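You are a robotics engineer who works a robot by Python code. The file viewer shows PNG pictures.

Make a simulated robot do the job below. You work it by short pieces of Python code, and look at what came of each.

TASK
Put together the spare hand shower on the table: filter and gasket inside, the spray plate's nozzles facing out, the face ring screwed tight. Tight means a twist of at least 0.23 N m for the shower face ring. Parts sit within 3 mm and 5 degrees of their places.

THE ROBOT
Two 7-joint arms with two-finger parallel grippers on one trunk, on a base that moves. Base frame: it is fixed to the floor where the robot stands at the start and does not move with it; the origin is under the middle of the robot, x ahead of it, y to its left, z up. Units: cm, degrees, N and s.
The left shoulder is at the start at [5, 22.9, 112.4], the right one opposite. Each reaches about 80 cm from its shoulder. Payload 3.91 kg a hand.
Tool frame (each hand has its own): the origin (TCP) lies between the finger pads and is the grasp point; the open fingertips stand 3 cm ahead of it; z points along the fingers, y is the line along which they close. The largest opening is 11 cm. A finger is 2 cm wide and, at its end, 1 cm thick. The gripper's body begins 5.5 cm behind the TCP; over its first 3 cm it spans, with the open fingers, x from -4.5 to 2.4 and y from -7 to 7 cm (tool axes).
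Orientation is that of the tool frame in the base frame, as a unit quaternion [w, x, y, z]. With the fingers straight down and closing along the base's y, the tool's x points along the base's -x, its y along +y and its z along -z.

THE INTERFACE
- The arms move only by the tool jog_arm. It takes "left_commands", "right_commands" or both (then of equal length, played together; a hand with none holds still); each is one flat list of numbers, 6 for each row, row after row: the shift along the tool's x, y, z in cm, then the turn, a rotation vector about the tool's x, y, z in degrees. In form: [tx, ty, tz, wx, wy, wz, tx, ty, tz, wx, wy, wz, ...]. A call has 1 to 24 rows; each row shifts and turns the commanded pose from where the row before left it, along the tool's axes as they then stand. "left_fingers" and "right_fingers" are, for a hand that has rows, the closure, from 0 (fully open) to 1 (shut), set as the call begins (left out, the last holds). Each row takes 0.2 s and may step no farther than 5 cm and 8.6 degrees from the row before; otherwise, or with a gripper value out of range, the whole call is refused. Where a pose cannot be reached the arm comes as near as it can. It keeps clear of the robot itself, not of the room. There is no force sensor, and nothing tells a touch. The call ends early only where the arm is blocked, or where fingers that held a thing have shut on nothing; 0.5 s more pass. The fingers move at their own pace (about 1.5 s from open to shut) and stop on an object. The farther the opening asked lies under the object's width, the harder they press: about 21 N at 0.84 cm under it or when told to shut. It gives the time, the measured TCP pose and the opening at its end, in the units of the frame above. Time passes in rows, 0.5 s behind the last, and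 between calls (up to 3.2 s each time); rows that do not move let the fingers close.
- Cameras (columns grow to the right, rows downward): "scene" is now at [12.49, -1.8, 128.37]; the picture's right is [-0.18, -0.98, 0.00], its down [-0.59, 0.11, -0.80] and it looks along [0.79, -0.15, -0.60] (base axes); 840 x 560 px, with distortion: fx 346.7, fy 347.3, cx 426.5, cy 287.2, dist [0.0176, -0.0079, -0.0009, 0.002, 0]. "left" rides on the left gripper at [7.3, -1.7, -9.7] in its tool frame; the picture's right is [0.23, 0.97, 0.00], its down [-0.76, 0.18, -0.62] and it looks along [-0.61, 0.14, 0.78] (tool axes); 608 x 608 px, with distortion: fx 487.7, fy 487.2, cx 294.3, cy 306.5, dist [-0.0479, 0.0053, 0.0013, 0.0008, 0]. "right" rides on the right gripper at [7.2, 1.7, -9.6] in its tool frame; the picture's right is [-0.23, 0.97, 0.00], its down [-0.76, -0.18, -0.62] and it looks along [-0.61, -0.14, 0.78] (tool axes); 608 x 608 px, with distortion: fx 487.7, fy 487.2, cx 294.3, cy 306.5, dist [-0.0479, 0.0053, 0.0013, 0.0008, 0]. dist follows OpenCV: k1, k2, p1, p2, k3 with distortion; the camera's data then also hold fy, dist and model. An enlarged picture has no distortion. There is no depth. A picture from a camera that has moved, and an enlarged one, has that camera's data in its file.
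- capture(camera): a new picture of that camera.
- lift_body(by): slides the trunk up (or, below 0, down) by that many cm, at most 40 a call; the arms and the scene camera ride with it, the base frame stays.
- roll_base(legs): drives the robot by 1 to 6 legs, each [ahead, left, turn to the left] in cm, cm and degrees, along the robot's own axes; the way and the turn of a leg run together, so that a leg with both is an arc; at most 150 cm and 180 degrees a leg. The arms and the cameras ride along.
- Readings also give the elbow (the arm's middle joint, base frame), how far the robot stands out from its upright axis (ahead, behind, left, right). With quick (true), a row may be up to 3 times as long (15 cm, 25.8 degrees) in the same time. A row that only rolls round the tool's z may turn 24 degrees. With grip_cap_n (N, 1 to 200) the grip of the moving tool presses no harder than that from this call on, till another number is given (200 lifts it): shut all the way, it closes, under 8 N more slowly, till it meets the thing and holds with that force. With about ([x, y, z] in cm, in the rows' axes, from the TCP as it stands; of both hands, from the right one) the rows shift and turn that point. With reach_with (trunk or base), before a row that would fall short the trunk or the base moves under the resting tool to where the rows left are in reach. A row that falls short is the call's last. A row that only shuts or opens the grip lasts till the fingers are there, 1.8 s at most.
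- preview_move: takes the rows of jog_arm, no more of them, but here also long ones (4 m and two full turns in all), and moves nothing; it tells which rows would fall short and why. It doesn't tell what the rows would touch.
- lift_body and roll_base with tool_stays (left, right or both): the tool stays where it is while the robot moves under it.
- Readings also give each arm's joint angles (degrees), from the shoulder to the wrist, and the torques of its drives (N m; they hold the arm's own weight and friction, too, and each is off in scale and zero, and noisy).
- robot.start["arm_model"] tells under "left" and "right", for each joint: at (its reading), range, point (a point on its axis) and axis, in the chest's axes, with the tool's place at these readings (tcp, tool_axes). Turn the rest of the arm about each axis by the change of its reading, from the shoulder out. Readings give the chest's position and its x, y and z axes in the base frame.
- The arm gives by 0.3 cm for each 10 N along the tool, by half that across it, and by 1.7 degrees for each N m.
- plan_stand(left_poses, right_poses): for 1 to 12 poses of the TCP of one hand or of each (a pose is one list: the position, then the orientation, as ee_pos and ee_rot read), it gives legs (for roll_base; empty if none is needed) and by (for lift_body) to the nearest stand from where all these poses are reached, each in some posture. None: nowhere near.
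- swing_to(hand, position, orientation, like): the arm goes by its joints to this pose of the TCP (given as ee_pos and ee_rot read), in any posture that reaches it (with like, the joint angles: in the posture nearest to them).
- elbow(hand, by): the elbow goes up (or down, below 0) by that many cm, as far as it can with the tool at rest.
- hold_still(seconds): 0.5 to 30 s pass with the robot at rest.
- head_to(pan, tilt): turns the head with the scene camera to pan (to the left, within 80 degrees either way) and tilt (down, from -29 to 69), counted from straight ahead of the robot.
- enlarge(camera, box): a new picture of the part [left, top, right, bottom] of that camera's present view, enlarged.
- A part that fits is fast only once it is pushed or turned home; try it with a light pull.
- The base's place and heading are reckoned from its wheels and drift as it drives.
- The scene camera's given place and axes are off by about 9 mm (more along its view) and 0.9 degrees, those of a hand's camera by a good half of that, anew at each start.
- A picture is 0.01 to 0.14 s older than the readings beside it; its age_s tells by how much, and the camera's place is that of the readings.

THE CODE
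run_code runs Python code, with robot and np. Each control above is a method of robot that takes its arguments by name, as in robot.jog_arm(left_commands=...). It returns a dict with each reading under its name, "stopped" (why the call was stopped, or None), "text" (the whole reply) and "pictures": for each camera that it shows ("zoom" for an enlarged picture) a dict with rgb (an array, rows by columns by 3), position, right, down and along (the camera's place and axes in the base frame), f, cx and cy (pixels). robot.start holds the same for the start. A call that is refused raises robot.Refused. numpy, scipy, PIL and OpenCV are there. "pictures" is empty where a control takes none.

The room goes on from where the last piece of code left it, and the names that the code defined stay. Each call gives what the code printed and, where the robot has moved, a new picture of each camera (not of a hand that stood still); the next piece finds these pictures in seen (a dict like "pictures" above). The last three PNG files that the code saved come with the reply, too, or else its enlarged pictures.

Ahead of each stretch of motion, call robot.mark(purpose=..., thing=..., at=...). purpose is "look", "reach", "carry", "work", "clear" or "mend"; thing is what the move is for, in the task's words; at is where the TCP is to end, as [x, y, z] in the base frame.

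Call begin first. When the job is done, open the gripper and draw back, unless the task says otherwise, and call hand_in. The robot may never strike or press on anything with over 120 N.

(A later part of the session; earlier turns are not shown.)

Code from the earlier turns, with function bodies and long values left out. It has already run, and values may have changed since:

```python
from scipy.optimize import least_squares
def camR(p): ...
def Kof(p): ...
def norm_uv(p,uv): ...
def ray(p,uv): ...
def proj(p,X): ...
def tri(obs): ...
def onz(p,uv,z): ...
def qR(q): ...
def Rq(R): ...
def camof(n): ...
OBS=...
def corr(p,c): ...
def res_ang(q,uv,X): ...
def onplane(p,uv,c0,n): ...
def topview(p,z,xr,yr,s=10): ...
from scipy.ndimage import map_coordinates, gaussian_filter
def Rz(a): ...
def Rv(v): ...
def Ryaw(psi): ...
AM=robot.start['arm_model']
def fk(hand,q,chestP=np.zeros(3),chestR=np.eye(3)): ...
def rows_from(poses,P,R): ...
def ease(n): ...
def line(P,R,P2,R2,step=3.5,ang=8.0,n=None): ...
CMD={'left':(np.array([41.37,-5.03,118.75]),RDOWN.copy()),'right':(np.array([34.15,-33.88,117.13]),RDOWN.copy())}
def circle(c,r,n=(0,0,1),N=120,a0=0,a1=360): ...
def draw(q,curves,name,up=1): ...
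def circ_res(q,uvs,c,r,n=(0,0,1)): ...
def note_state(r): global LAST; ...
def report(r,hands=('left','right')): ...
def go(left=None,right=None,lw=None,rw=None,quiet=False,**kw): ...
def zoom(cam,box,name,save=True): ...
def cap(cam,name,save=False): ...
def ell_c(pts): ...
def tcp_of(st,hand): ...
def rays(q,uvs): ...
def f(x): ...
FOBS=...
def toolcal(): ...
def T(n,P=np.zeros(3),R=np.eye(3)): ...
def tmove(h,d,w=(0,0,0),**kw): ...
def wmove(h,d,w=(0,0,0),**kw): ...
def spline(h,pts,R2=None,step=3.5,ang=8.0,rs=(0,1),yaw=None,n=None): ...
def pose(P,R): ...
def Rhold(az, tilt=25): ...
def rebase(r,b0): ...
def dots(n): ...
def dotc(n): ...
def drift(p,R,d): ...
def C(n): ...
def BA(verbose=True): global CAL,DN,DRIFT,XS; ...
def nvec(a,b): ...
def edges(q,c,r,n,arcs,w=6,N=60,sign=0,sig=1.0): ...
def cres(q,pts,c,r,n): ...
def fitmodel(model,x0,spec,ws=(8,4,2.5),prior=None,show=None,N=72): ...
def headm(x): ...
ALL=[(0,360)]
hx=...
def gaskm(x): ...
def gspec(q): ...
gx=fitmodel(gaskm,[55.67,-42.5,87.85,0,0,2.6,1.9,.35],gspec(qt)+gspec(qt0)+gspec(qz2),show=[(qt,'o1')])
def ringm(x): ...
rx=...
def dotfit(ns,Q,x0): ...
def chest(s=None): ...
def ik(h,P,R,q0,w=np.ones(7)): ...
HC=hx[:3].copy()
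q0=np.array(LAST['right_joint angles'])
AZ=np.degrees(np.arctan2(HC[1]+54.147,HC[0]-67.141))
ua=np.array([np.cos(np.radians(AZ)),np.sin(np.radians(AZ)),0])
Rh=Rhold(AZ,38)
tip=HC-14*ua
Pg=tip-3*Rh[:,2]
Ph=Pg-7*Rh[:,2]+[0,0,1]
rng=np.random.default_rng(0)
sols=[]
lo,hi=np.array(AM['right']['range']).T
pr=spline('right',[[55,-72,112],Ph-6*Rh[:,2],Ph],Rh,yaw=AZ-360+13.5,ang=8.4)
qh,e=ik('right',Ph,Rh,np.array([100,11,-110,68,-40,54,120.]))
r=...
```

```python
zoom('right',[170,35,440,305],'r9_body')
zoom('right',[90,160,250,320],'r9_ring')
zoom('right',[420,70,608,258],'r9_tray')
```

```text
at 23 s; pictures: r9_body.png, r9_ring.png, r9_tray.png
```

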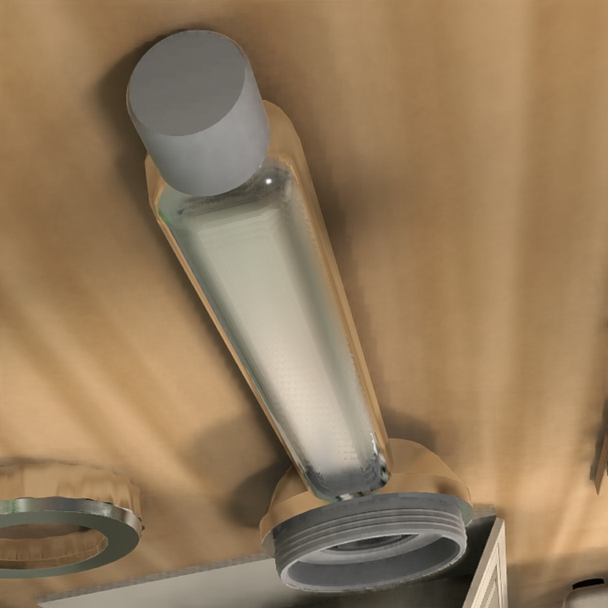

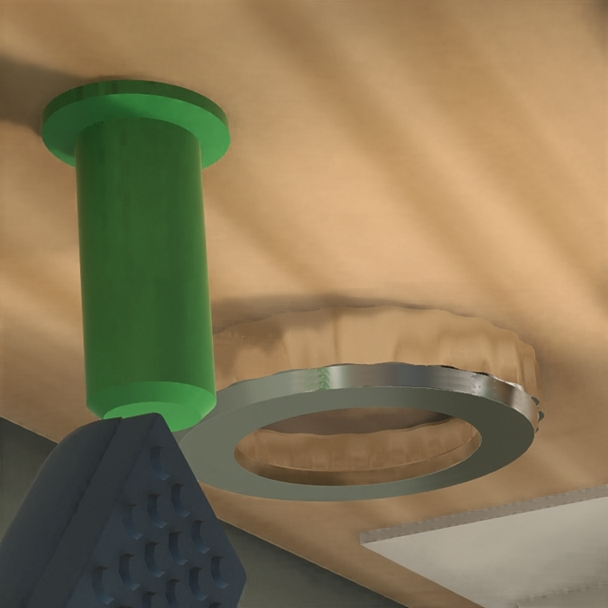

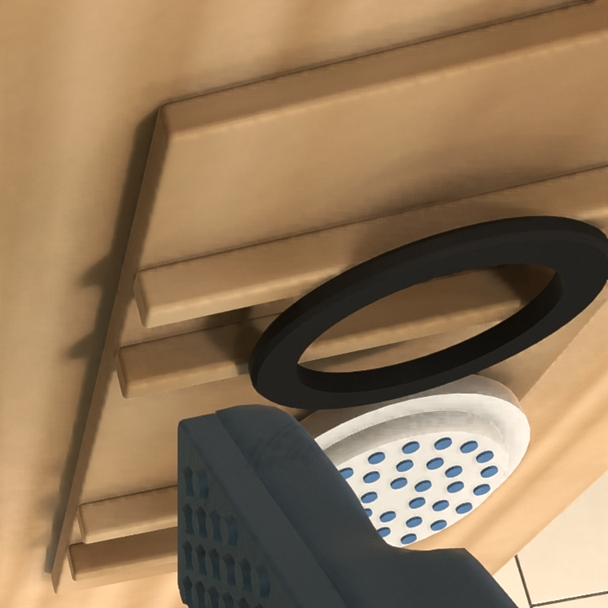

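```python
def center_px(n,model,x,specf,ws=(12,6,3)):
    q=C(n);y=fitmodel(lambda y:model(np.r_[y,x[3:]]),x[:3],specf(q),ws=ws);return proj(q,y)[0]
rspec=lambda q:[(q,'rt',ALL,0),(q,'ri',ALL,0)]
OBS['gasketc']=[(n,center_px(n,gaskm,gx,gspec)) for n in('s8_tray','s_tray','z2','r9_tray')]
OBS['ringc']=[(n,center_px(n,ringm,rx,rspec,ws=(8,5,3))) for n in('s8_head','s_head','r9_ring')]
OBS['pegb']=[('s_head',(606,207)),('r_end',(500,392)),('s8_body',(567,217)),('r9_ring',(136.5,135))]
OBS['trayFR']=[('s8_tray',(786,226)),('r9_tray',(168,138)),('z1',(592,347))]
OBS['platec'].append(('r9_tray',(394,500)))
OBS['foot']=[('s8_head',(191,0)),('s8_body',(111,37)),('r9_ring',(360,543))][1:]
OBS['headc'].append(('r9_body',(370,559)))
P9,R9=tcp_of(9,'right')
FOBS+=[('s9_hand',(461,172),P9,R9,11,-1,-1),('s9_hand',(487,199),P9,R9,11,1,-1),('r9_ring',(160,413),P9,R9,11,1,-1),('r9_ring',(247,574),P9,R9,11,-1,-1),('r9_tray',(179,420),P9,R9,11,1,1)]
BA();toolcal()
q=C('r9_body');se=ell_c([(127,97),(145,52),(200,29),(238,45),(248,70),(225,115),(175,136),(138,122)]);print(se)
print('stub end',tri([(q,se),(C('s8_body'),(745,404))]))
for z in (87.1,87.4):
  print([onz(q,uv,z) for uv in[(152,208),(290,465),(297,132),(388,440)]])
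```

```text
fit [ 55.714 -42.487  87.777] | [('ro', 30, 0.27), ('rob', 29, 0.28), ('ri', 30, 0.23), ('rib', 30, 0.04)]
fit [ 55.683 -42.439  87.829] | [('ro', 30, 0.25), ('rob', 29, 0.26), ('ri', 26, 0.24), ('rib', 30, 0.25)]
fit [ 55.685 -42.557  87.794] | [('ro', 30, 0.24), ('rob', 29, 0.25), ('ri', 24, 0.22), ('rib', 27, 0.26)]
fit [ 55.904 -42.405  87.679] | [('ro', 29, 0.5), ('rob', 30, 0.46), ('ri', 20, 0.14), ('rib', 30, 0.2)]
fit [ 79.258 -38.476  87.329] | [('rt', 69, 0.25), ('ri', 70, 0.24)]
fit [ 79.163 -38.426  87.439] | [('rt', 71, 0.24), ('ri', 72, 0.05)]
fit [ 79.265 -38.326  87.236] | [('rt', 62, 0.79), ('ri', 71, 0.51)]
[[-0.145  0.97  -0.013 -0.107  0.11  -0.257]
 [ 0.621  0.334  0.371 -0.196 -0.217 -0.123]
 [-0.11  -0.593 -1.232 -0.186 -0.016 -0.263]] [ 0.945  0.046  0.053 -0.045] 47.24182929617763
[[0.116 0.122 0.08  0.127 0.11  0.084]
 [0.075 0.071 0.068 0.121 0.1   0.093]
 [0.079 0.088 0.079 0.123 0.113 0.107]]
bluecap [ 67.404 -17.617  89.808] [0.1 0.4 0.4 0.1]
mouthc [ 67.539 -22.599  90.378] [0.5 0.6 0.7 0.4 0.2]
gTL [ 69.656 -15.9    93.374] [0.3 0.2]
gTR [ 69.02  -25.191  93.388] [0.3 0.5 0.2]
gBR [ 65.63  -24.962  87.469] [0.2 0.2 0.1]
gBL [ 66.279 -15.706  87.447] [0.3 0.3 0.1]
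fBR [ 65.302 -26.942  87.169] [0.1 0.2 0.1]
vent1 [52.657 -7.901 91.407] [0.7 0.4]
vent2 [ 52.332 -11.451  91.448] [0.4 0.4 0.3]
vent3 [ 52.288 -11.437  87.908] [1.2 0.8 0.3]
vent4 [52.614 -7.959 87.894] [0.2 0.1]
cupdisc [58.021 -9.227 92.869] [0.4 0.3]
filtc [57.251 -1.14  94.015] [0.2 0.1]
cuppin [57.034 28.368 90.013] [0.3 1.  0.5]
yellow [75.25  20.55  87.945] [0.2 0.2]
trayNL [ 52.543 -27.76   86.085] [0.2 0.4 0.3]
trayNR [ 51.02  -47.512  86.191] [0.5 0.5 0.5]
trayFL [ 61.435 -28.363  86.517] [0.5 0.7 0.3 0.3]
trayFR [ 59.971 -48.166  86.576] [0.7 0.5 5.9]
headc [ 69.081 -35.12   89.162] [0.5 0.4 0.2 0.3]
pegb [ 76.853 -48.427  86.172] [1.1 0.6 0.3 0.6]
platec [ 54.964 -35.474  88.324] [0.6 1.1 0.3 0.2 0.3]
gasketc [ 55.761 -42.42   87.811] [0.4 0.2 1.3 0.2]
filtop [56.82  22.075 88.082] [0.1 0.5 0.2]
bluetop [64.353 19.866 88.476] [0.1 0.4]
cuprim [57.026 28.318 90.395] [1.1 1.5 1. ]
pegt [ 76.901 -48.399  90.107] [0.1 0.1]
ringc [ 79.125 -38.331  87.427] [0.3 0.4 0.2]
foot [ 84.008 -29.101  86.332] [0. 0.]
left [ 6.917 -1.1   -9.632] [ 0.3 -2.2 -0.8 -1.8  2.   0.2  0.8  1.4  5.1  0.5 -2.2 -1.  -1.8  0.8  4.1  0.3 -1.4 -0.2 -1.1  0.6]
right [  8.433   1.748 -10.098] [ 0.9 -0.7 -0.2 -0.9  0.3  2.   0.  -3.9 -0.5 -0.6 -0.5  1.   0.1  2.8]
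(186.95730590820312, 82.20520782470703)
stub end (array([ 67.633, -54.777,  86.998]), [0.03, 0.03])
[array([ 69.2  , -52.377,  87.1  ]), array([ 70.303, -39.339,  87.1  ]), array([ 66.353, -53.142,  87.1  ]), array([ 67.359, -39.472,  87.1  ])]
[array([ 69.065, -52.783,  87.4  ]), array([ 70.14 , -40.085,  87.4  ]), array([ 66.292, -53.528,  87.4  ]), array([ 67.272, -40.214,  87.4  ])]
at 23 s; pictures: none, as the robot has not moved
```

```python
ZT=86.0;HC=np.array([69.12,-35.12,89.22]);AZ=85.5
ua=np.array([np.cos(np.radians(AZ)),np.sin(np.radians(AZ)),0]);Rh=Rhold(AZ,38)
tip=HC-14*ua;tip[2]=86.85;Pg=tip-3*Rh[:,2];print(Pg)
r=go(right=spline('right',[Pg-3*Rh[:,2]+[0,0,1],Pg],Rh,step=1.4),rw=4.8)
cap('right','R10')
zoom('scene',[450,240,570,320],'s10_hand')
zoom('right',[190,150,450,410],'r10_hand')
```

```text
[ 67.877 -50.918  89.214]
st 10 t 25.3 stopped None chest [13.68, -49.05, 112.29] base [14.0, -49.1, -13.4]
  left [ 57.45 -33.7  102.04] err [-0.233  0.194  0.04 ] rot err [ 0.162 -0.012  0.063] w 3.07 
    q [119.8, 59.3, -108.7, 117.3, -73.4, 90.0, -29.6] tq [9.02, -2.58, 4.89, -1.38, -0.1, 0.09, -0.16] elbow [44.92, -6.64, 120.78]
  right [ 67.78 -50.86  89.17] err [-0.097  0.058 -0.044] rot err [0.004 0.146 0.092] w 4.78 
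    q [91.1, 3.2, -110.3, 58.4, -43.2, 50.4, 117.4] tq [17.46, -0.44, 6.17, -1.1, 0.32, -0.37, 0.0] elbow [43.61, -79.39, 112.31]
at 25 s; pictures: scene, right, s10_hand.png, r10_hand.png
```

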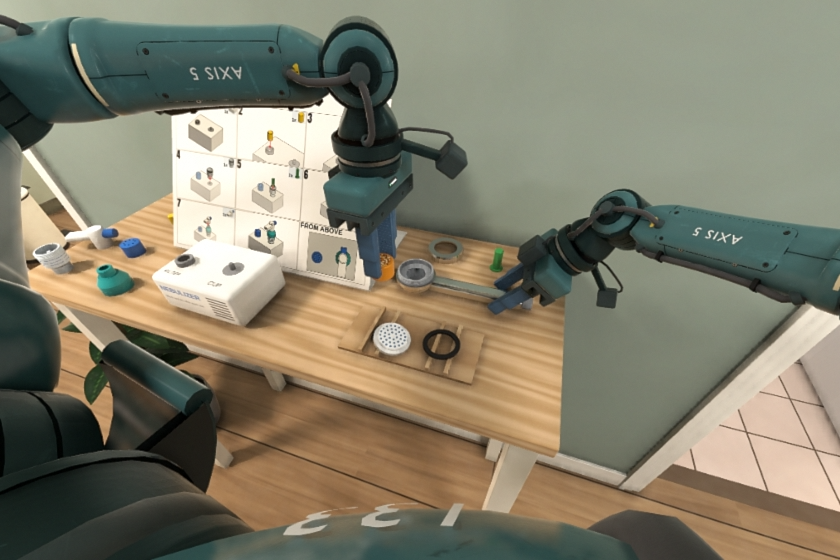

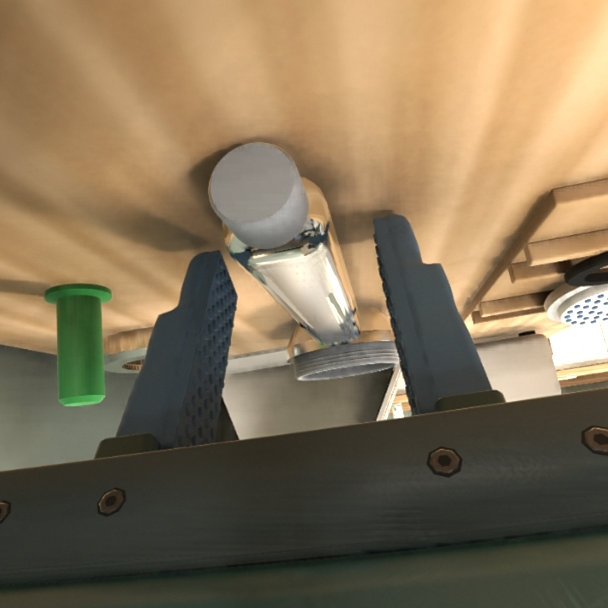

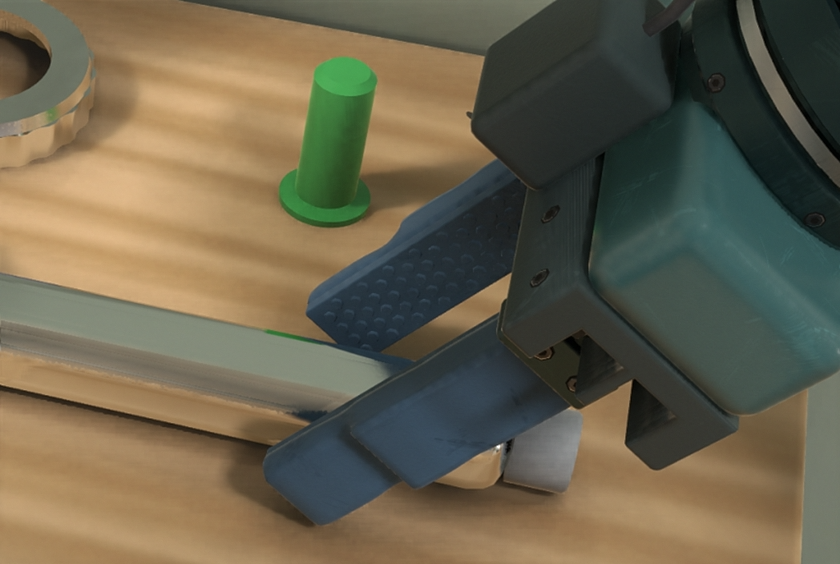

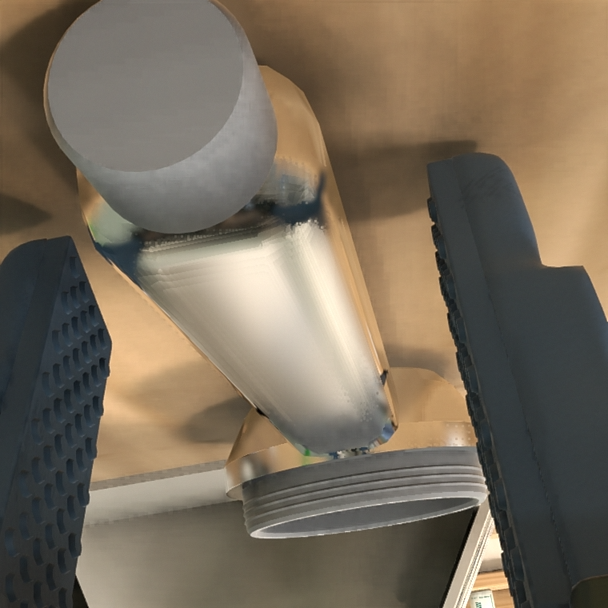

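```python
P10,R10=CMD['right']
q=T('R10',P10,R10)
pts=[(210,190),(220,162),(255,143),(285,155),(294,178),(282,205),(250,219),(220,210)]
s_=least_squares(lambda x:circ_res(q,pts,x,0.97,n=ua),[67.6,-54.8,87]);print(s_.x,R10.T@(s_.x-P10))
X=onplane(q,ell_c(pts),np.array([67.63,-54.78,87]),ua);print(X,R10.T@(X-P10))
q=T('r10_hand',P10,R10);X=onplane(q,(368,515),HC,ua);print(X,R10.T@(X-P10))
print('peg base',onplane(T('R10',P10,R10),(78,296),XS['pegb'],ua))
```

```text
[ 67.936 -53.947  86.434] [ 4.087 -0.296  0.335]
[ 67.679 -54.784  86.937] [ 4.451 -0.106 -0.588]
[ 69.026 -35.113  89.177] [-12.465   0.095   9.785]
peg base [ 76.909 -48.432  86.101]
at 25 s; pictures: none, as the robot has not moved
```

```python
r=go(right=[CMD['right']],rw=0,grip_cap_n=200)
zoom('scene',[385,232,481,296],'s11_head',save=False)
robot.mark(purpose='carry',thing='hand shower (clear of the sheet)',at=[float(v) for v in Pg-4.4*ua])
r=go(right=wmove('right',-0.8*ua,n=2))
zoom('scene',[385,232,481,296],'s12_head')
hspec=lambda q:[(q,'ri',ALL,1),(q,'ro',[(120,240)],0),(q,'well',[(70,290)],1),(q,'floor',[(140,220)],0)]
hx[3:5]=0
for n,d in(('s8_head',0),('s11_head',0),('s12_head',.8)):
    fitmodel(lambda y:headm(np.r_[y[:2],89.2,y[2:],hx[5:]]),np.r_[(HC-d*ua)[:2],0,0],hspec(C(n)),ws=(10,5,3))
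```

```text
st 11 t 26.1 stopped None chest [13.68, -49.05, 112.29] base [14.0, -49.1, -13.4]
  left [ 57.45 -33.7  102.04] err [-0.233  0.194  0.04 ] rot err [ 0.162 -0.012  0.063] w 3.07 
    q [119.8, 59.3, -108.7, 117.3, -73.4, 90.0, -29.6] tq [8.66, -2.46, 5.16, -1.66, -0.07, 0.07, -0.03] elbow [44.92, -6.64, 120.78]
  right [ 67.78 -50.85  89.17] err [-0.097  0.068 -0.044] rot err [0.004 0.146 0.092] w 2.67 
    q [91.1, 3.2, -110.3, 58.4, -43.2, 50.4, 117.4] tq [17.44, -0.21, 6.49, -0.85, 0.31, -0.29, -0.01] elbow [43.61, -79.39, 112.31]
st 12 t 26.9 stopped None chest [13.68, -49.05, 112.29] base [14.0, -49.1, -13.4]
  left [ 57.45 -33.7  102.05] err [-0.233  0.194  0.05 ] rot err [ 0.162 -0.012  0.063] w 3.07 
    q [119.8, 59.3, -108.7, 117.3, -73.4, 90.0, -29.6] tq [9.43, -2.43, 4.59, -1.37, -0.08, 0.07, -0.14] elbow [44.92, -6.64, 120.78]
  right [ 67.92 -51.61  89.28] err [0.106 0.106 0.066] rot err [0.004 0.146 0.092] w 2.67 
    q [91.2, 4.5, -110.3, 59.2, -43.2, 50.6, 116.9] tq [17.34, 0.47, 6.84, -0.84, 0.3, -0.39, -0.06] elbow [43.19, -80.23, 112.42]
fit [ 69.096 -35.075   0.905   0.387] | [('ri', 65, 0.73), ('ro', 23, 0.96), ('well', 41, 0.34), ('floor', 16, 0.58)]
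fit [ 69.111 -35.062   0.868   0.381] | [('ri', 65, 0.61), ('ro', 23, 0.79), ('well', 42, 0.32), ('floor', 16, 0.47)]
fit [ 69.053 -35.875   0.897   0.349] | [('ri', 66, 0.69), ('ro', 23, 1.0), ('well', 43, 0.39), ('floor', 16, 0.68)]
at 27 s; pictures: scene, right, s12_head.png
```

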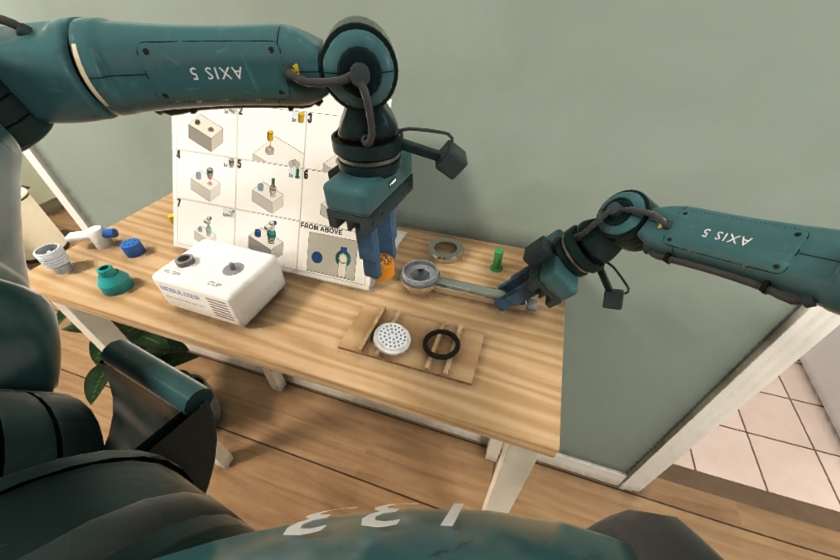

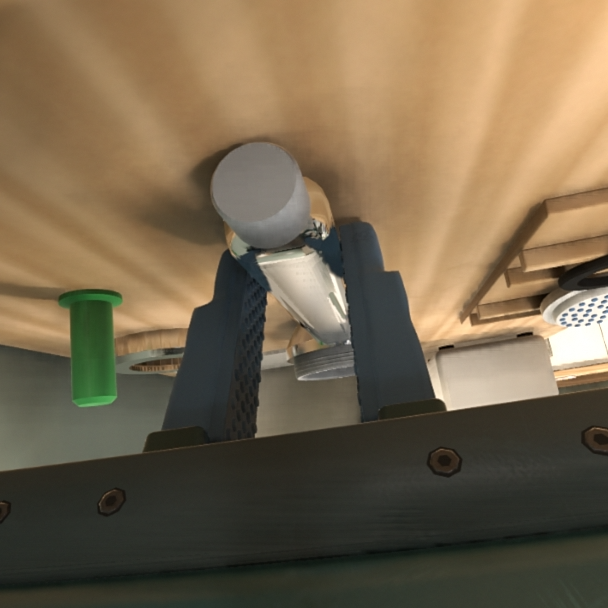

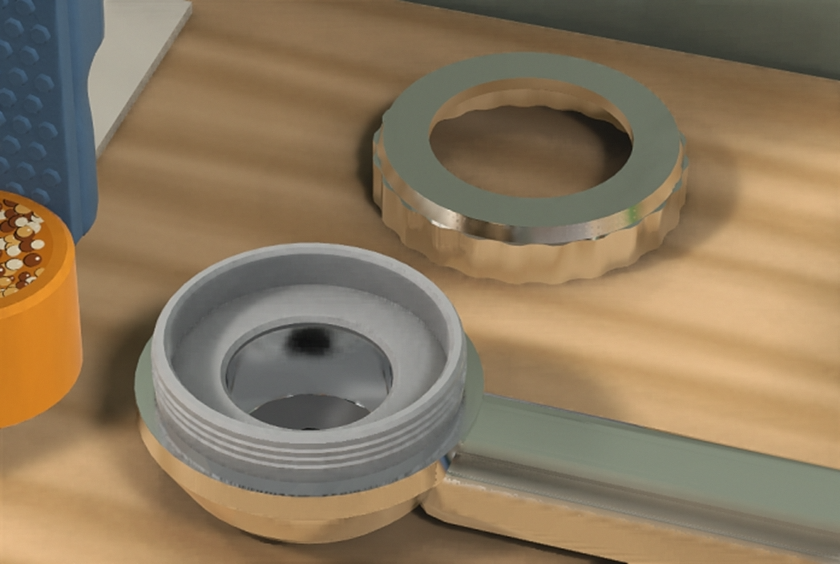

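```python
HC=np.array([69.1,-35.1,89.2])-4.5*ua;print(HC)
robot.mark(purpose='carry',thing='filter into the shower head',at=[float(HC[0]),float(HC[1]),92.3])
pl=spline('left',[[HC[0],HC[1],101],[HC[0],HC[1],94.4]],Ryaw(85),step=2.2)
pr=wmove('right',-3.7*ua,n=6)
r=go(left=pl,right=pr)
cap('left','L13')
zoom('left',[160,70,410,320],'l13')
zoom('scene',[395,225,515,305],'s13')
zoom('right',[250,305,380,435],'r13')
```

```text
[ 68.747 -39.586  89.2  ]
st 13 t 29.1 stopped None chest [13.69, -49.05, 112.24] base [14.0, -49.1, -13.4]
  left [ 68.65 -39.28  94.21] err [-0.097  0.306 -0.19 ] rot err [ 0.261  0.394 -0.028] w 3.07 
    q [105.5, 40.6, -111.0, 89.1, -77.8, 80.0, -36.4] tq [12.63, -0.59, 5.4, -1.17, -0.15, 0.01, -0.07] elbow [51.58, -15.01, 118.44]
  right [ 67.51 -55.35  89.27] err [-0.014  0.054  0.056] rot err [-0.073  0.125 -0.088] w 2.67 
    q [91.6, 9.8, -110.1, 62.3, -43.2, 51.7, 114.6] tq [17.9, -0.26, 7.21, -1.1, 0.43, -0.42, 0.04] elbow [42.38, -82.89, 112.48]
at 29 s; pictures: scene, right, left, l13.png, s13.png, r13.png
```

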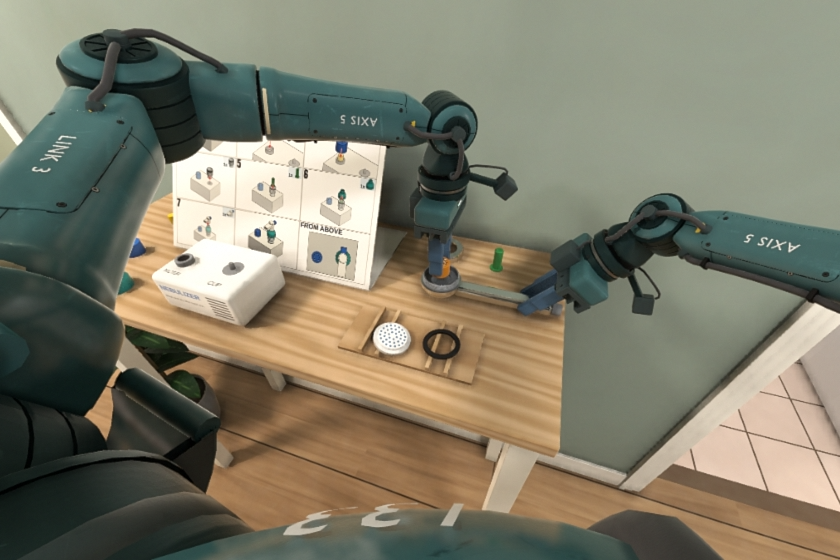

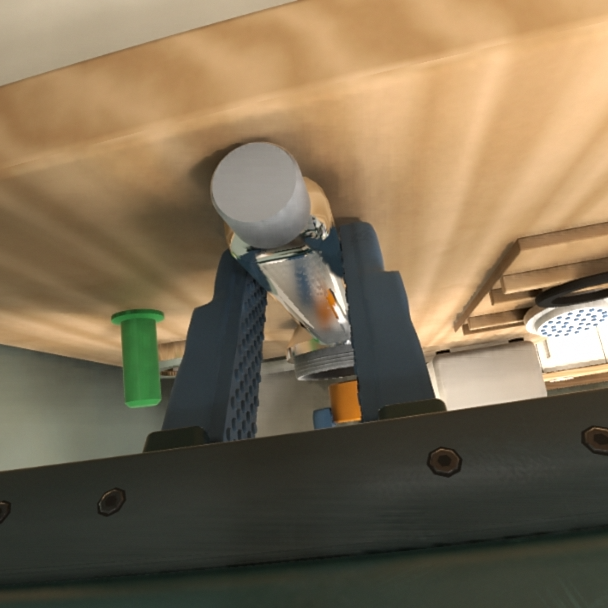

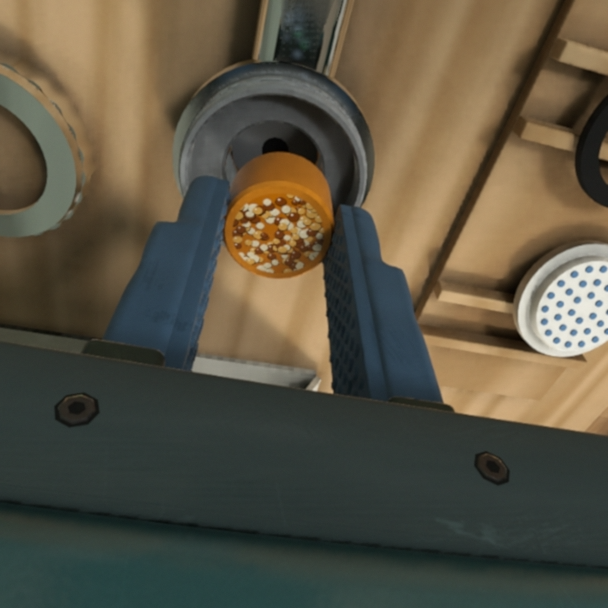

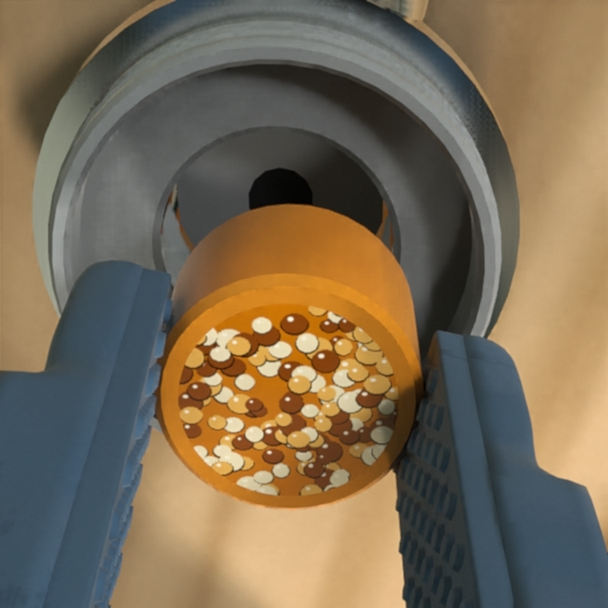

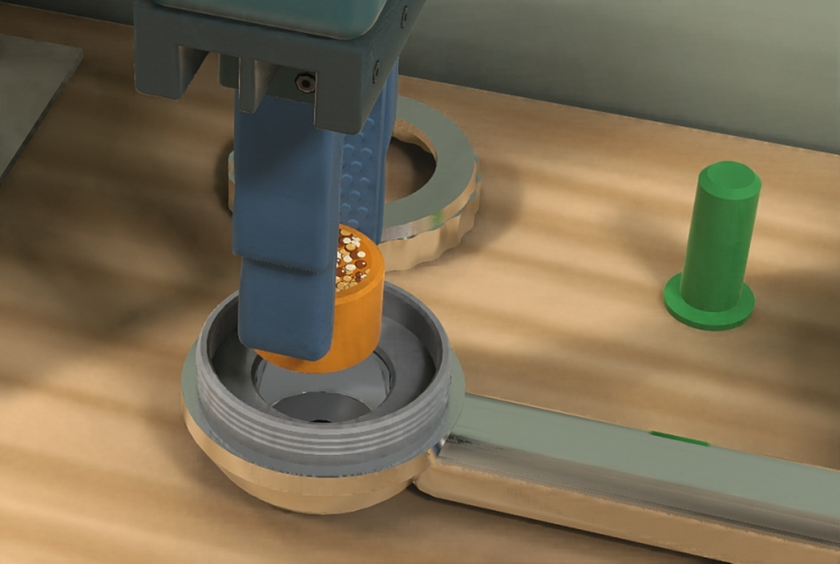

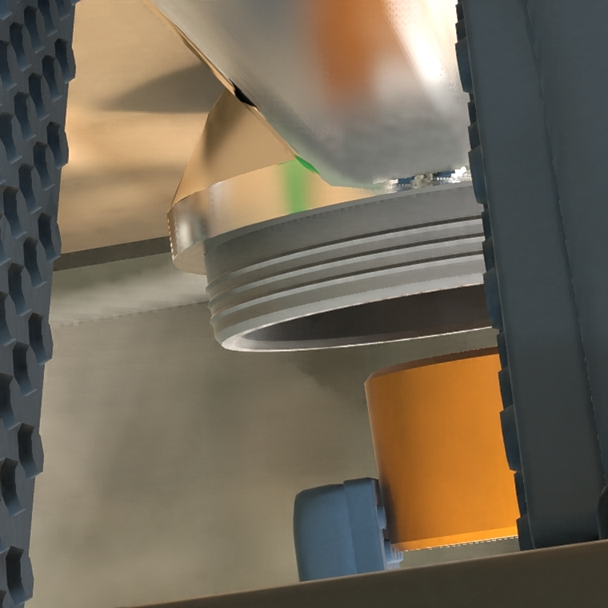

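```python
HG={'rti':(2.81,0),'ri':(2.71,-.1),'rto':(2.95,0),'wellc':(1.73,-.88),'well':(1.64,-.97),'flange':(3.42,-1.2),'inlet':(.5,-2.75),'floor':(1.64,-2.75)}
FG={'bead':(1.29,0),'side':(1.58,-.1),'sideb':(1.58,-2.1),'top':(1.48,0)}
def place(G,c,n,pre=''): return {pre+k:(np.array(c)+z*n,r,n) for k,(r,z) in G.items()}
def shifted(q,d):
    q=dict(q);q['position']=q['position']+d;return q
EZ=np.array([0,0,1.])
ql,qs,qr=C('l13'),C('s13'),C('r13')
beadpts=[(179,400),(191,355),(214,329),(280,304),(308,305),(355,327),(390,375),(397,415),(390,440),(366,467),(343,484),(305,495),(272,494),(238,484),(195,449),(182,420)]
s_=least_squares(lambda x:circ_res(ql,beadpts,x,1.29),[68.7,-39.4,92]);FC=s_.x;print(FC)
FC=fitmodel(lambda x:place(FG,x,EZ),FC,[(ql,'bead',ALL,0)],ws=(3,2))
for q,nm in((ql,'o1'),(qs,'o2'),(qr,'o3')):
    draw(q,[circle(*v,N=70) for v in list(place(HG,HC,EZ).values())+list(place(FG,FC,EZ).values())],nm)
```

```text
[ 68.354 -39.382  91.887]
fit [ 68.36  -39.443  91.977] | [('bead', 67, 0.23)]
at 29 s; pictures: o1.png, o2.png, o3.png
```

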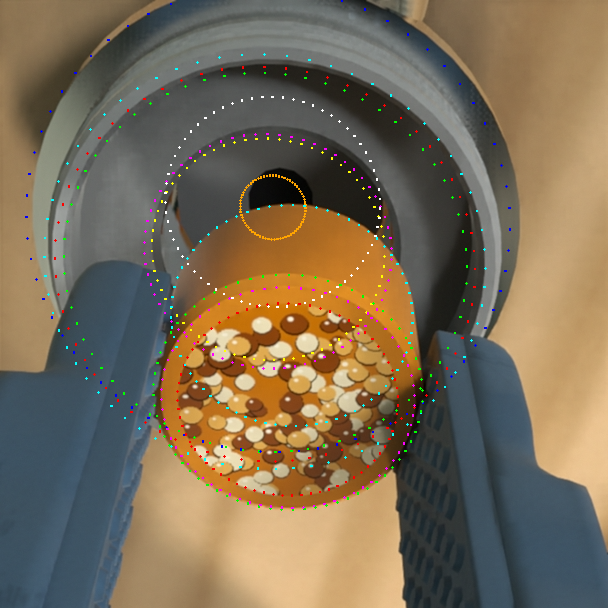

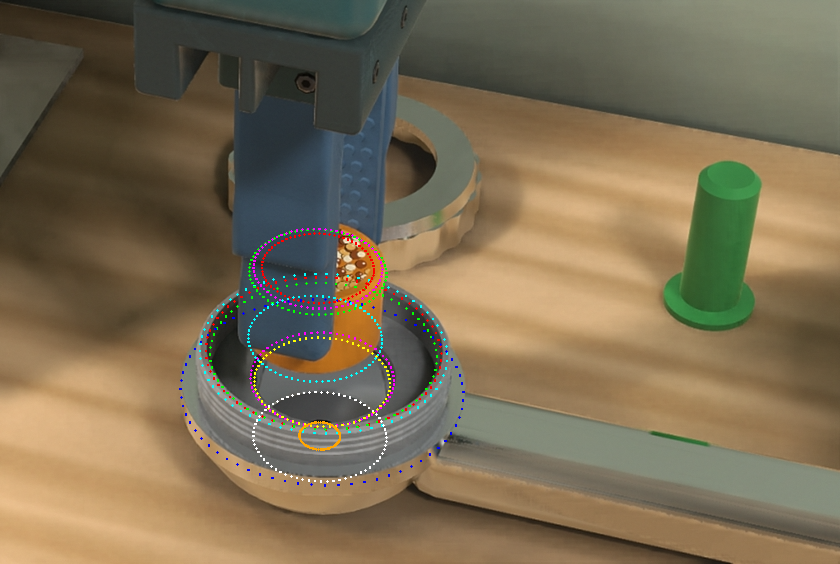

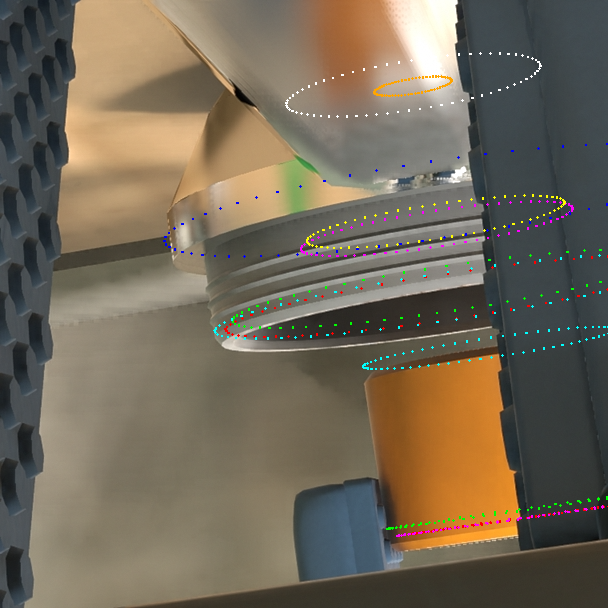

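```python
def jointfit(model,x0,spec,Q,d0=None,ws=(6,4,2.5),show=None,N=72,prior=None,man=(),dsig=0.15,verbose=True):
    """cameras Q (dict) each get a small shift; spec: (cam,name,arcs,sign); man: (cam,name,pts)"""
    ks=list(Q);nx=len(x0);x=np.r_[x0,np.concatenate([np.array((d0 or {}).get(k,np.zeros(3)),float) for k in ks])]
    for k in ks:
        if 'sm' not in Q[k]:Q[k]['sm']=gaussian_filter(Q[k]['rgb'].astype(float),(1,1,0))
    cams=lambda x:{k:shifted(Q[k],x[nx+3*i:nx+3*i+3]) for i,k in enumerate(ks)}
    for w in ws:
        m=model(x[:nx]);cq=cams(x);E=[(c,k,edges(cq[c],*m[k],arcs,w=w,sign=sg,N=N)) for c,k,arcs,sg in spec] if w else []
        E+=[(c,k,np.array(p,float)) for c,k,p in man]
        def f(x):
            m=model(x[:nx]);cq=cams(x);r=[cres(cq[c],e,*m[k]) for c,k,e in E]+[x[nx:]/dsig*3]
            if prior is not None:r.append(prior(x[:nx]))
            return np.concatenate(r)
        s=least_squares(f,x,loss='soft_l1',f_scale=0.7,x_scale='jac',max_nfev=40);x=s.x
    m=model(x[:nx]);cq=cams(x)
    print('fit',x[:nx],'cam shifts',x[nx:])
    if verbose:print('   ',[(c,k,len(e),round(float(np.median(cres(cq[c],e,*m[k]))),1),round(float(np.median(np.abs(cres(cq[c],e,*m[k])))),1)) for c,k,e in E if len(e)])
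    if show:
        for i,k in enumerate(show): draw(cq[k],[circle(*m[kk],N=70) for kk in m if any(c==k and k2==kk for c,k2,_ in E)],'o%d'%(i+1))
    return x[:nx],{k:x[nx+3*i:nx+3*i+3] for i,k in enumerate(ks)}
def m1(x):
    hg=dict(HG);hg['wellc']=(x[6],x[7]);hg['flange']=(x[8],x[9]);hg['rto']=(x[10],0);hg['rti']=(x[12],0);hg['inlet']=(.5,x[13]);hg['floor']=(1.64,x[13])
    fg=dict(FG);fg['sideb']=(1.58,x[11]);fg['bead']=(x[14],0)
    return {**place(hg,x[:3],EZ),**place(fg,x[:3]+x[3:6],EZ)}
man=[('l','wellc',[(272,126),(210,142),(168,186),(153,245),(335,142),(380,185),(400,240)]),('l','flange',[(33,210),(50,125),(38,270),(519,210),(510,285)]),('l','inlet',[(280,168),(249,198),(313,200)]),('l','bead',beadpts),
('r','rto',[(221,346),(260,351),(350,347),(450,337),(495,330),(300,313),(400,293),(480,280)]),('r','sideb',[(367,381),(420,365),(497,352)]),('r','top',[(420,548),(510,538)]),
('s','sideb',[(320,373),(275,365),(360,362),(379,341)]),('s','rti',[(207,350),(440,352),(322,424)])]
Q={'l':ql,'s':qs,'r':qr}
x0=np.r_[HC,FC-HC,1.73,-.88,3.42,-1.2,2.95,-2.05,2.81,-2.75,1.29]
pri=lambda x:(x[6:]-x0[6:])/0.05
x1,d1=jointfit(m1,x0,[],Q,ws=(0,),man=man,prior=pri)
spec=[('l','wellc',[(-85,85)],0),('l','flange',[(55,105),(-105,-55)],0),('l','inlet',[(-80,80)],1),('l','bead',ALL,0),('l','sideb',[(-60,60)],0),
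('s','rti',[(-130,120)],1),('s','flange',[(70,110),(-110,-70)],0),('s','sideb',[(-50,70)],0),('s','floor',[(145,215)],0),('s','bead',[(25,155)],0),('s','rto',[(95,135),(-135,-95)],0),
('r','rto',[(100,185)],0),('r','sideb',[(10,80)],0)]
x2,d2=jointfit(m1,x1,spec,Q,d0=d1,ws=(4,2.5),prior=pri,man=[m for m in man if m[0]=='r'],show='lsr')
```

```text
fit [ 68.651 -39.688  89.384  -0.28    0.206   2.808   1.714  -0.922   3.388  -1.161   3.022  -2.308   2.794  -2.782   1.261] cam shifts [ 0.006  0.066  0.026 -0.039 -0.106 -0.181  0.025  0.002  0.014]
    [('l', 'wellc', 7, 0.0, 0.4), ('l', 'flange', 5, -0.1, 0.2), ('l', 'inlet', 3, -0.6, 0.6), ('l', 'bead', 16, -0.1, 0.3), ('r', 'rto', 8, 0.7, 0.7), ('r', 'sideb', 3, -0.6, 3.8), ('r', 'top', 2, 0.9, 0.9), ('s', 'sideb', 4, -0.4, 0.4), ('s', 'rti', 3, -0.1, 0.7)]
fit [ 68.734 -39.621  89.36   -0.284   0.227   2.819   1.741  -0.901   3.428  -1.158   2.942  -2.277   2.831  -2.814   1.287] cam shifts [ 0.088  0.064  0.174 -0.079 -0.044 -0.078 -0.001 -0.003 -0.002]
    [('l', 'wellc', 34, 0.0, 0.2), ('l', 'flange', 20, 0.1, 0.5), ('l', 'inlet', 32, 0.0, 0.3), ('l', 'bead', 67, 0.1, 0.2), ('l', 'sideb', 2, -1.4, 1.4), ('s', 'rti', 26, 0.1, 1.3), ('s', 'flange', 14, -0.3, 0.3), ('s', 'sideb', 24, -0.2, 0.3), ('s', 'floor', 1, -0.3, 0.3), ('s', 'bead', 20, 0.3, 1.0), ('s', 'rto', 7, -0.3, 1.0), ('r', 'rto', 17, 0.3, 0.8), ('r', 'sideb', 1, -0.0, 0.0), ('r', 'rto', 8, 1.6, 1.6), ('r', 'sideb', 3, -4.9, 6.4), ('r', 'top', 2, 0.9, 0.9)]
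at 29 s; pictures: o1.png, o2.png, o3.png
```

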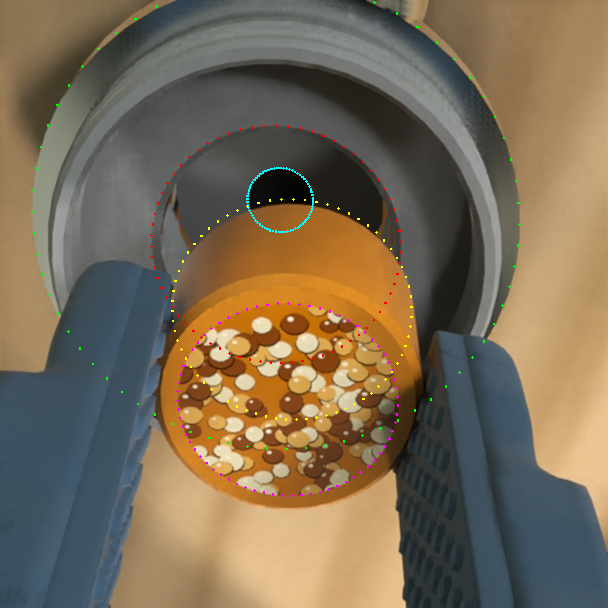

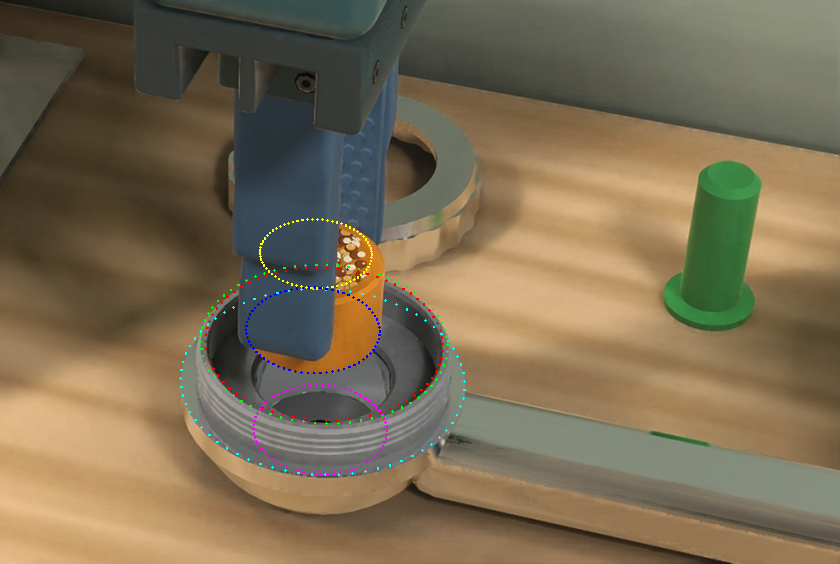

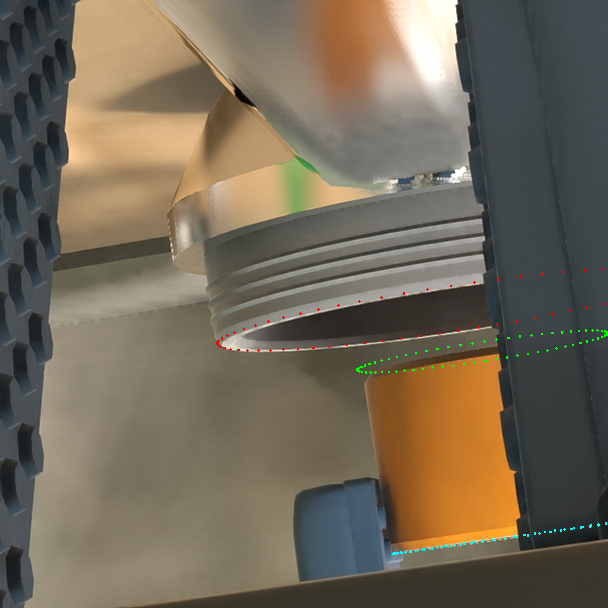

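```python
HG.update({'wellc':(1.74,-.9),'flange':(3.425,-1.16),'rto':(2.94,0),'rti':(2.82,0),'inlet':(.5,-2.81),'floor':(1.64,-2.85)})
FG.update({'sideb':(1.56,-2.15),'side':(1.56,-.1),'bead':(1.287,0)})
HC=x2[:3].copy()
r=go(left=wmove('left',[.29,-.18,-1.15],n=3))
zoom('left',[160,70,410,320],'l14')
zoom('scene',[405,250,480,300],'s14')
zoom('right',[250,305,380,435],'r14')
Q={'l':C('l14'),'s':C('s14'),'r':C('r14')}
hl=fitmodel(lambda x:place(HG,x,EZ),HC-d2['l'],[(Q['l'],'flange',[(55,105),(-105,-55)],0)],ws=(14,6,3))
fl=fitmodel(lambda x:place(FG,x,EZ),FC+Q['l']['position']-ql['position'],[(Q['l'],'bead',ALL,0)],ws=(6,3,2))
print(fl-hl)
```

```text
st 14 t 30.1 stopped None chest [13.69, -49.05, 112.24] base [14.0, -49.1, -13.4]
  left [ 68.71 -39.55  93.02] err [-0.327  0.216 -0.23 ] rot err [0.338 0.31  0.056] w 3.07 
    q [104.1, 40.0, -111.3, 88.4, -78.6, 78.9, -36.4] tq [12.99, -1.37, 5.41, -0.57, -0.04, 0.08, -0.06] elbow [51.69, -15.35, 117.73]
  right [ 67.51 -55.35  89.26] err [-0.014  0.054  0.046] rot err [ 0.107  0.144 -0.166] w 2.67 
    q [91.6, 9.8, -110.1, 62.3, -43.2, 51.7, 114.6] tq [18.19, -0.37, 6.79, -1.19, 0.4, -0.35, 0.0] elbow [42.38, -82.89, 112.48]
fit [ 68.797 -39.705  88.943] | [('flange', 10, 1.04)]
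fit [ 68.758 -39.635  90.93 ] | [('bead', 67, 0.26)]
[-0.039  0.07   1.987]
at 30 s; pictures: scene, left, l14.png, s14.png, r14.png
```

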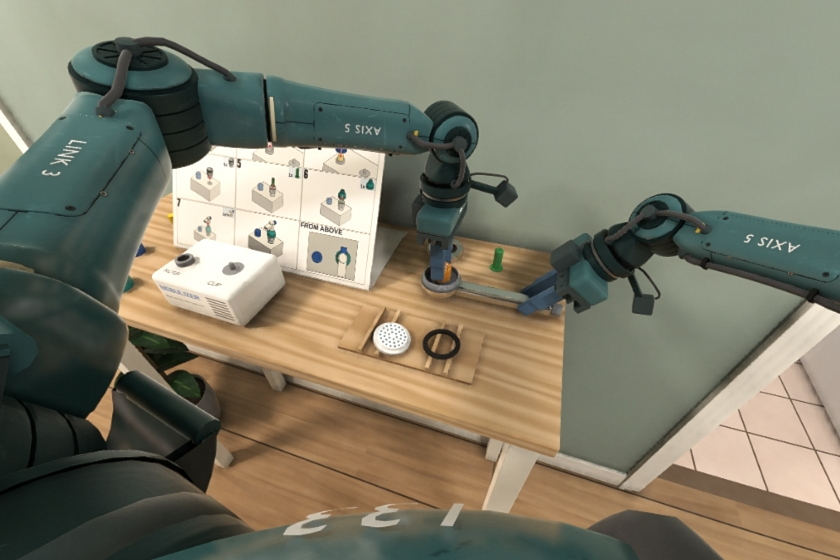

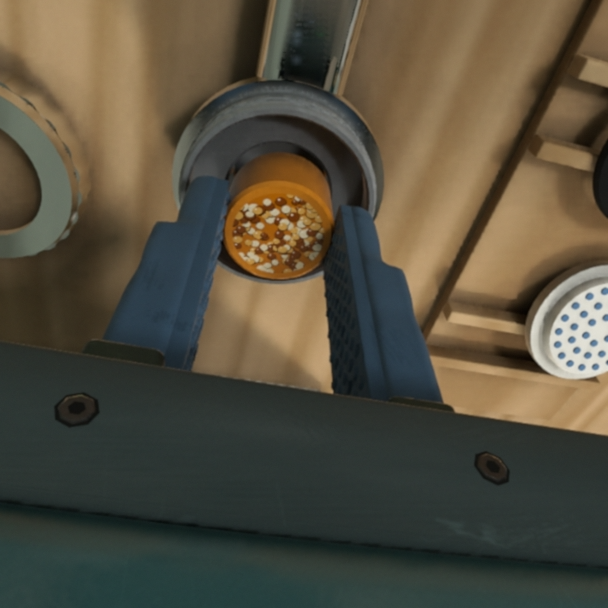

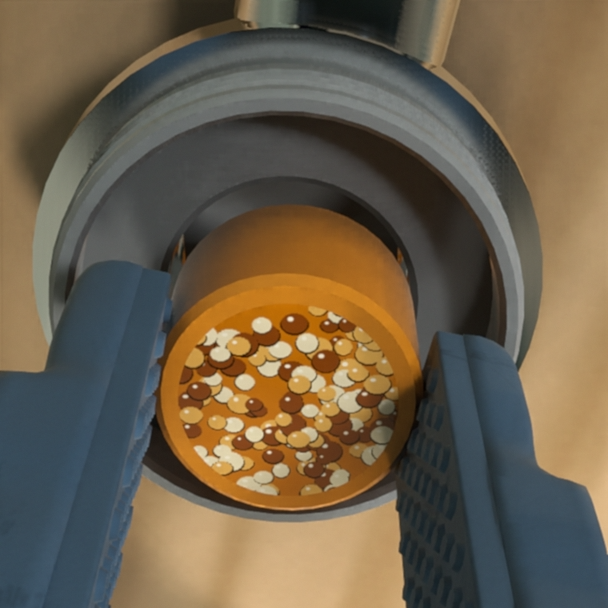

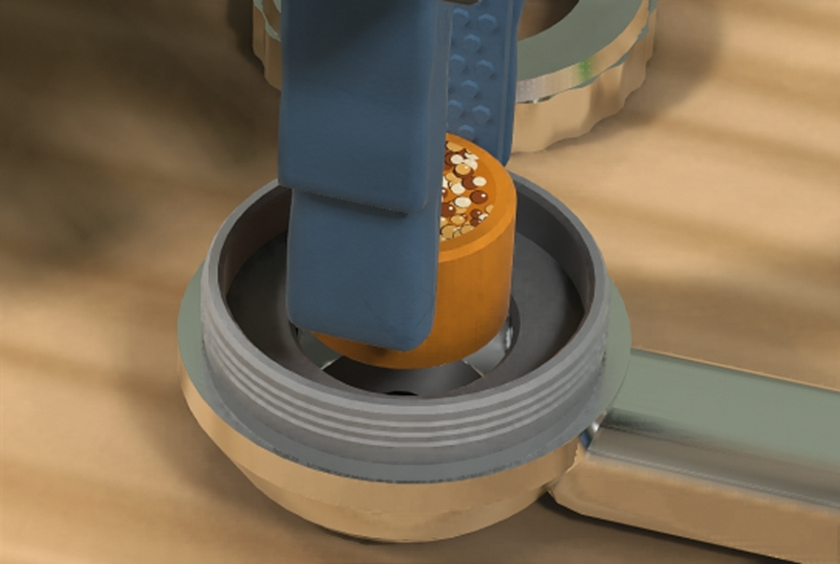

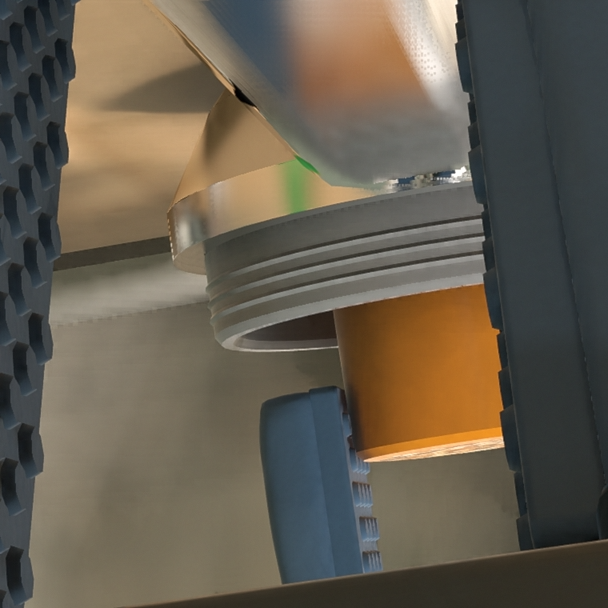

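```python
m2=lambda x:{**place(HG,x[:3],EZ),**place(FG,x[:3]+x[3:6],EZ)}
man=[('l','wellc',[(285,176),(222,192),(178,235),(350,192),(398,236),(417,290)]),('l','flange',[(32,260),(50,175),(38,315),(542,280),(532,340)]),('l','bead',beadpts),('l','rto',[(290,522),(200,507),(370,507)]),
('r','rto',[(221,346),(260,351),(330,348),(300,313),(400,293),(480,280)]),('r','top',[(366,461),(420,459),(495,449)]),
('s','sideb',[(400,368),(340,356),(470,349),(503,316)]),('s','side',[(516,196),(490,152)]),('s','wellc',[(520,328),(508,362),(305,358)]),('s','flange',[(178,335),(632,335)])]
x1,d1=jointfit(m2,np.r_[HC,0,0,1.67],[],Q,ws=(0,),man=man)
print('fingertip over rim',onplane(shifted(Q['r'],d1['r']),(322,387),x1[:3]-ua*.9,ua)-x1[:3])
```

```text
fit [ 68.775 -39.611  89.324  -0.08    0.007   1.677] cam shifts [-0.054  0.005  0.099  0.007 -0.005 -0.015  0.029 -0.    -0.022]
    [('l', 'wellc', 6, -0.3, 0.4), ('l', 'flange', 5, 1.3, 1.3), ('l', 'bead', 16, -0.5, 0.6), ('l', 'rto', 3, 0.5, 1.5), ('r', 'rto', 6, 0.7, 0.7), ('r', 'top', 3, 2.1, 2.1), ('s', 'sideb', 4, -1.9, 3.3), ('s', 'side', 2, 0.6, 0.6), ('s', 'wellc', 3, 2.2, 2.2), ('s', 'flange', 2, 0.5, 0.5)]
fingertip over rim [ 1.549 -1.025  0.76 ]
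at 30 s; pictures: none, as the robot has not moved
```

```python
P,R=CMD['left']
r=go(left=[(P+[.07,0,-.2],R),(P+[.07,0,-.5],R),(P+[.07,0,-.73],R)])
zoom('left',[160,70,410,320],'l15')
zoom('scene',[405,250,480,300],'s15')
zoom('right',[250,305,380,435],'r15')
```

```text
st 15 t 31.2 stopped None chest [13.69, -49.05, 112.24] base [14.0, -49.1, -13.4]
  left [ 68.92 -39.72  92.48] err [-0.187  0.046 -0.04 ] rot err [0.338 0.31  0.056] w 3.07 
    q [103.5, 39.8, -111.4, 88.2, -79.0, 78.3, -36.4] tq [12.67, -1.21, 5.48, -0.96, 0.02, 0.16, -0.05] elbow [51.71, -15.81, 117.52]
  right [ 67.51 -55.35  89.26] err [-0.014  0.054  0.046] rot err [ 0.107  0.144 -0.166] w 2.67 
    q [91.6, 9.8, -110.1, 62.3, -43.2, 51.7, 114.6] tq [18.06, 0.11, 7.02, -1.12, 0.46, -0.31, -0.02] elbow [42.38, -82.89, 112.48]
at 31 s; pictures: scene, left, l15.png, s15.png, r15.png
```

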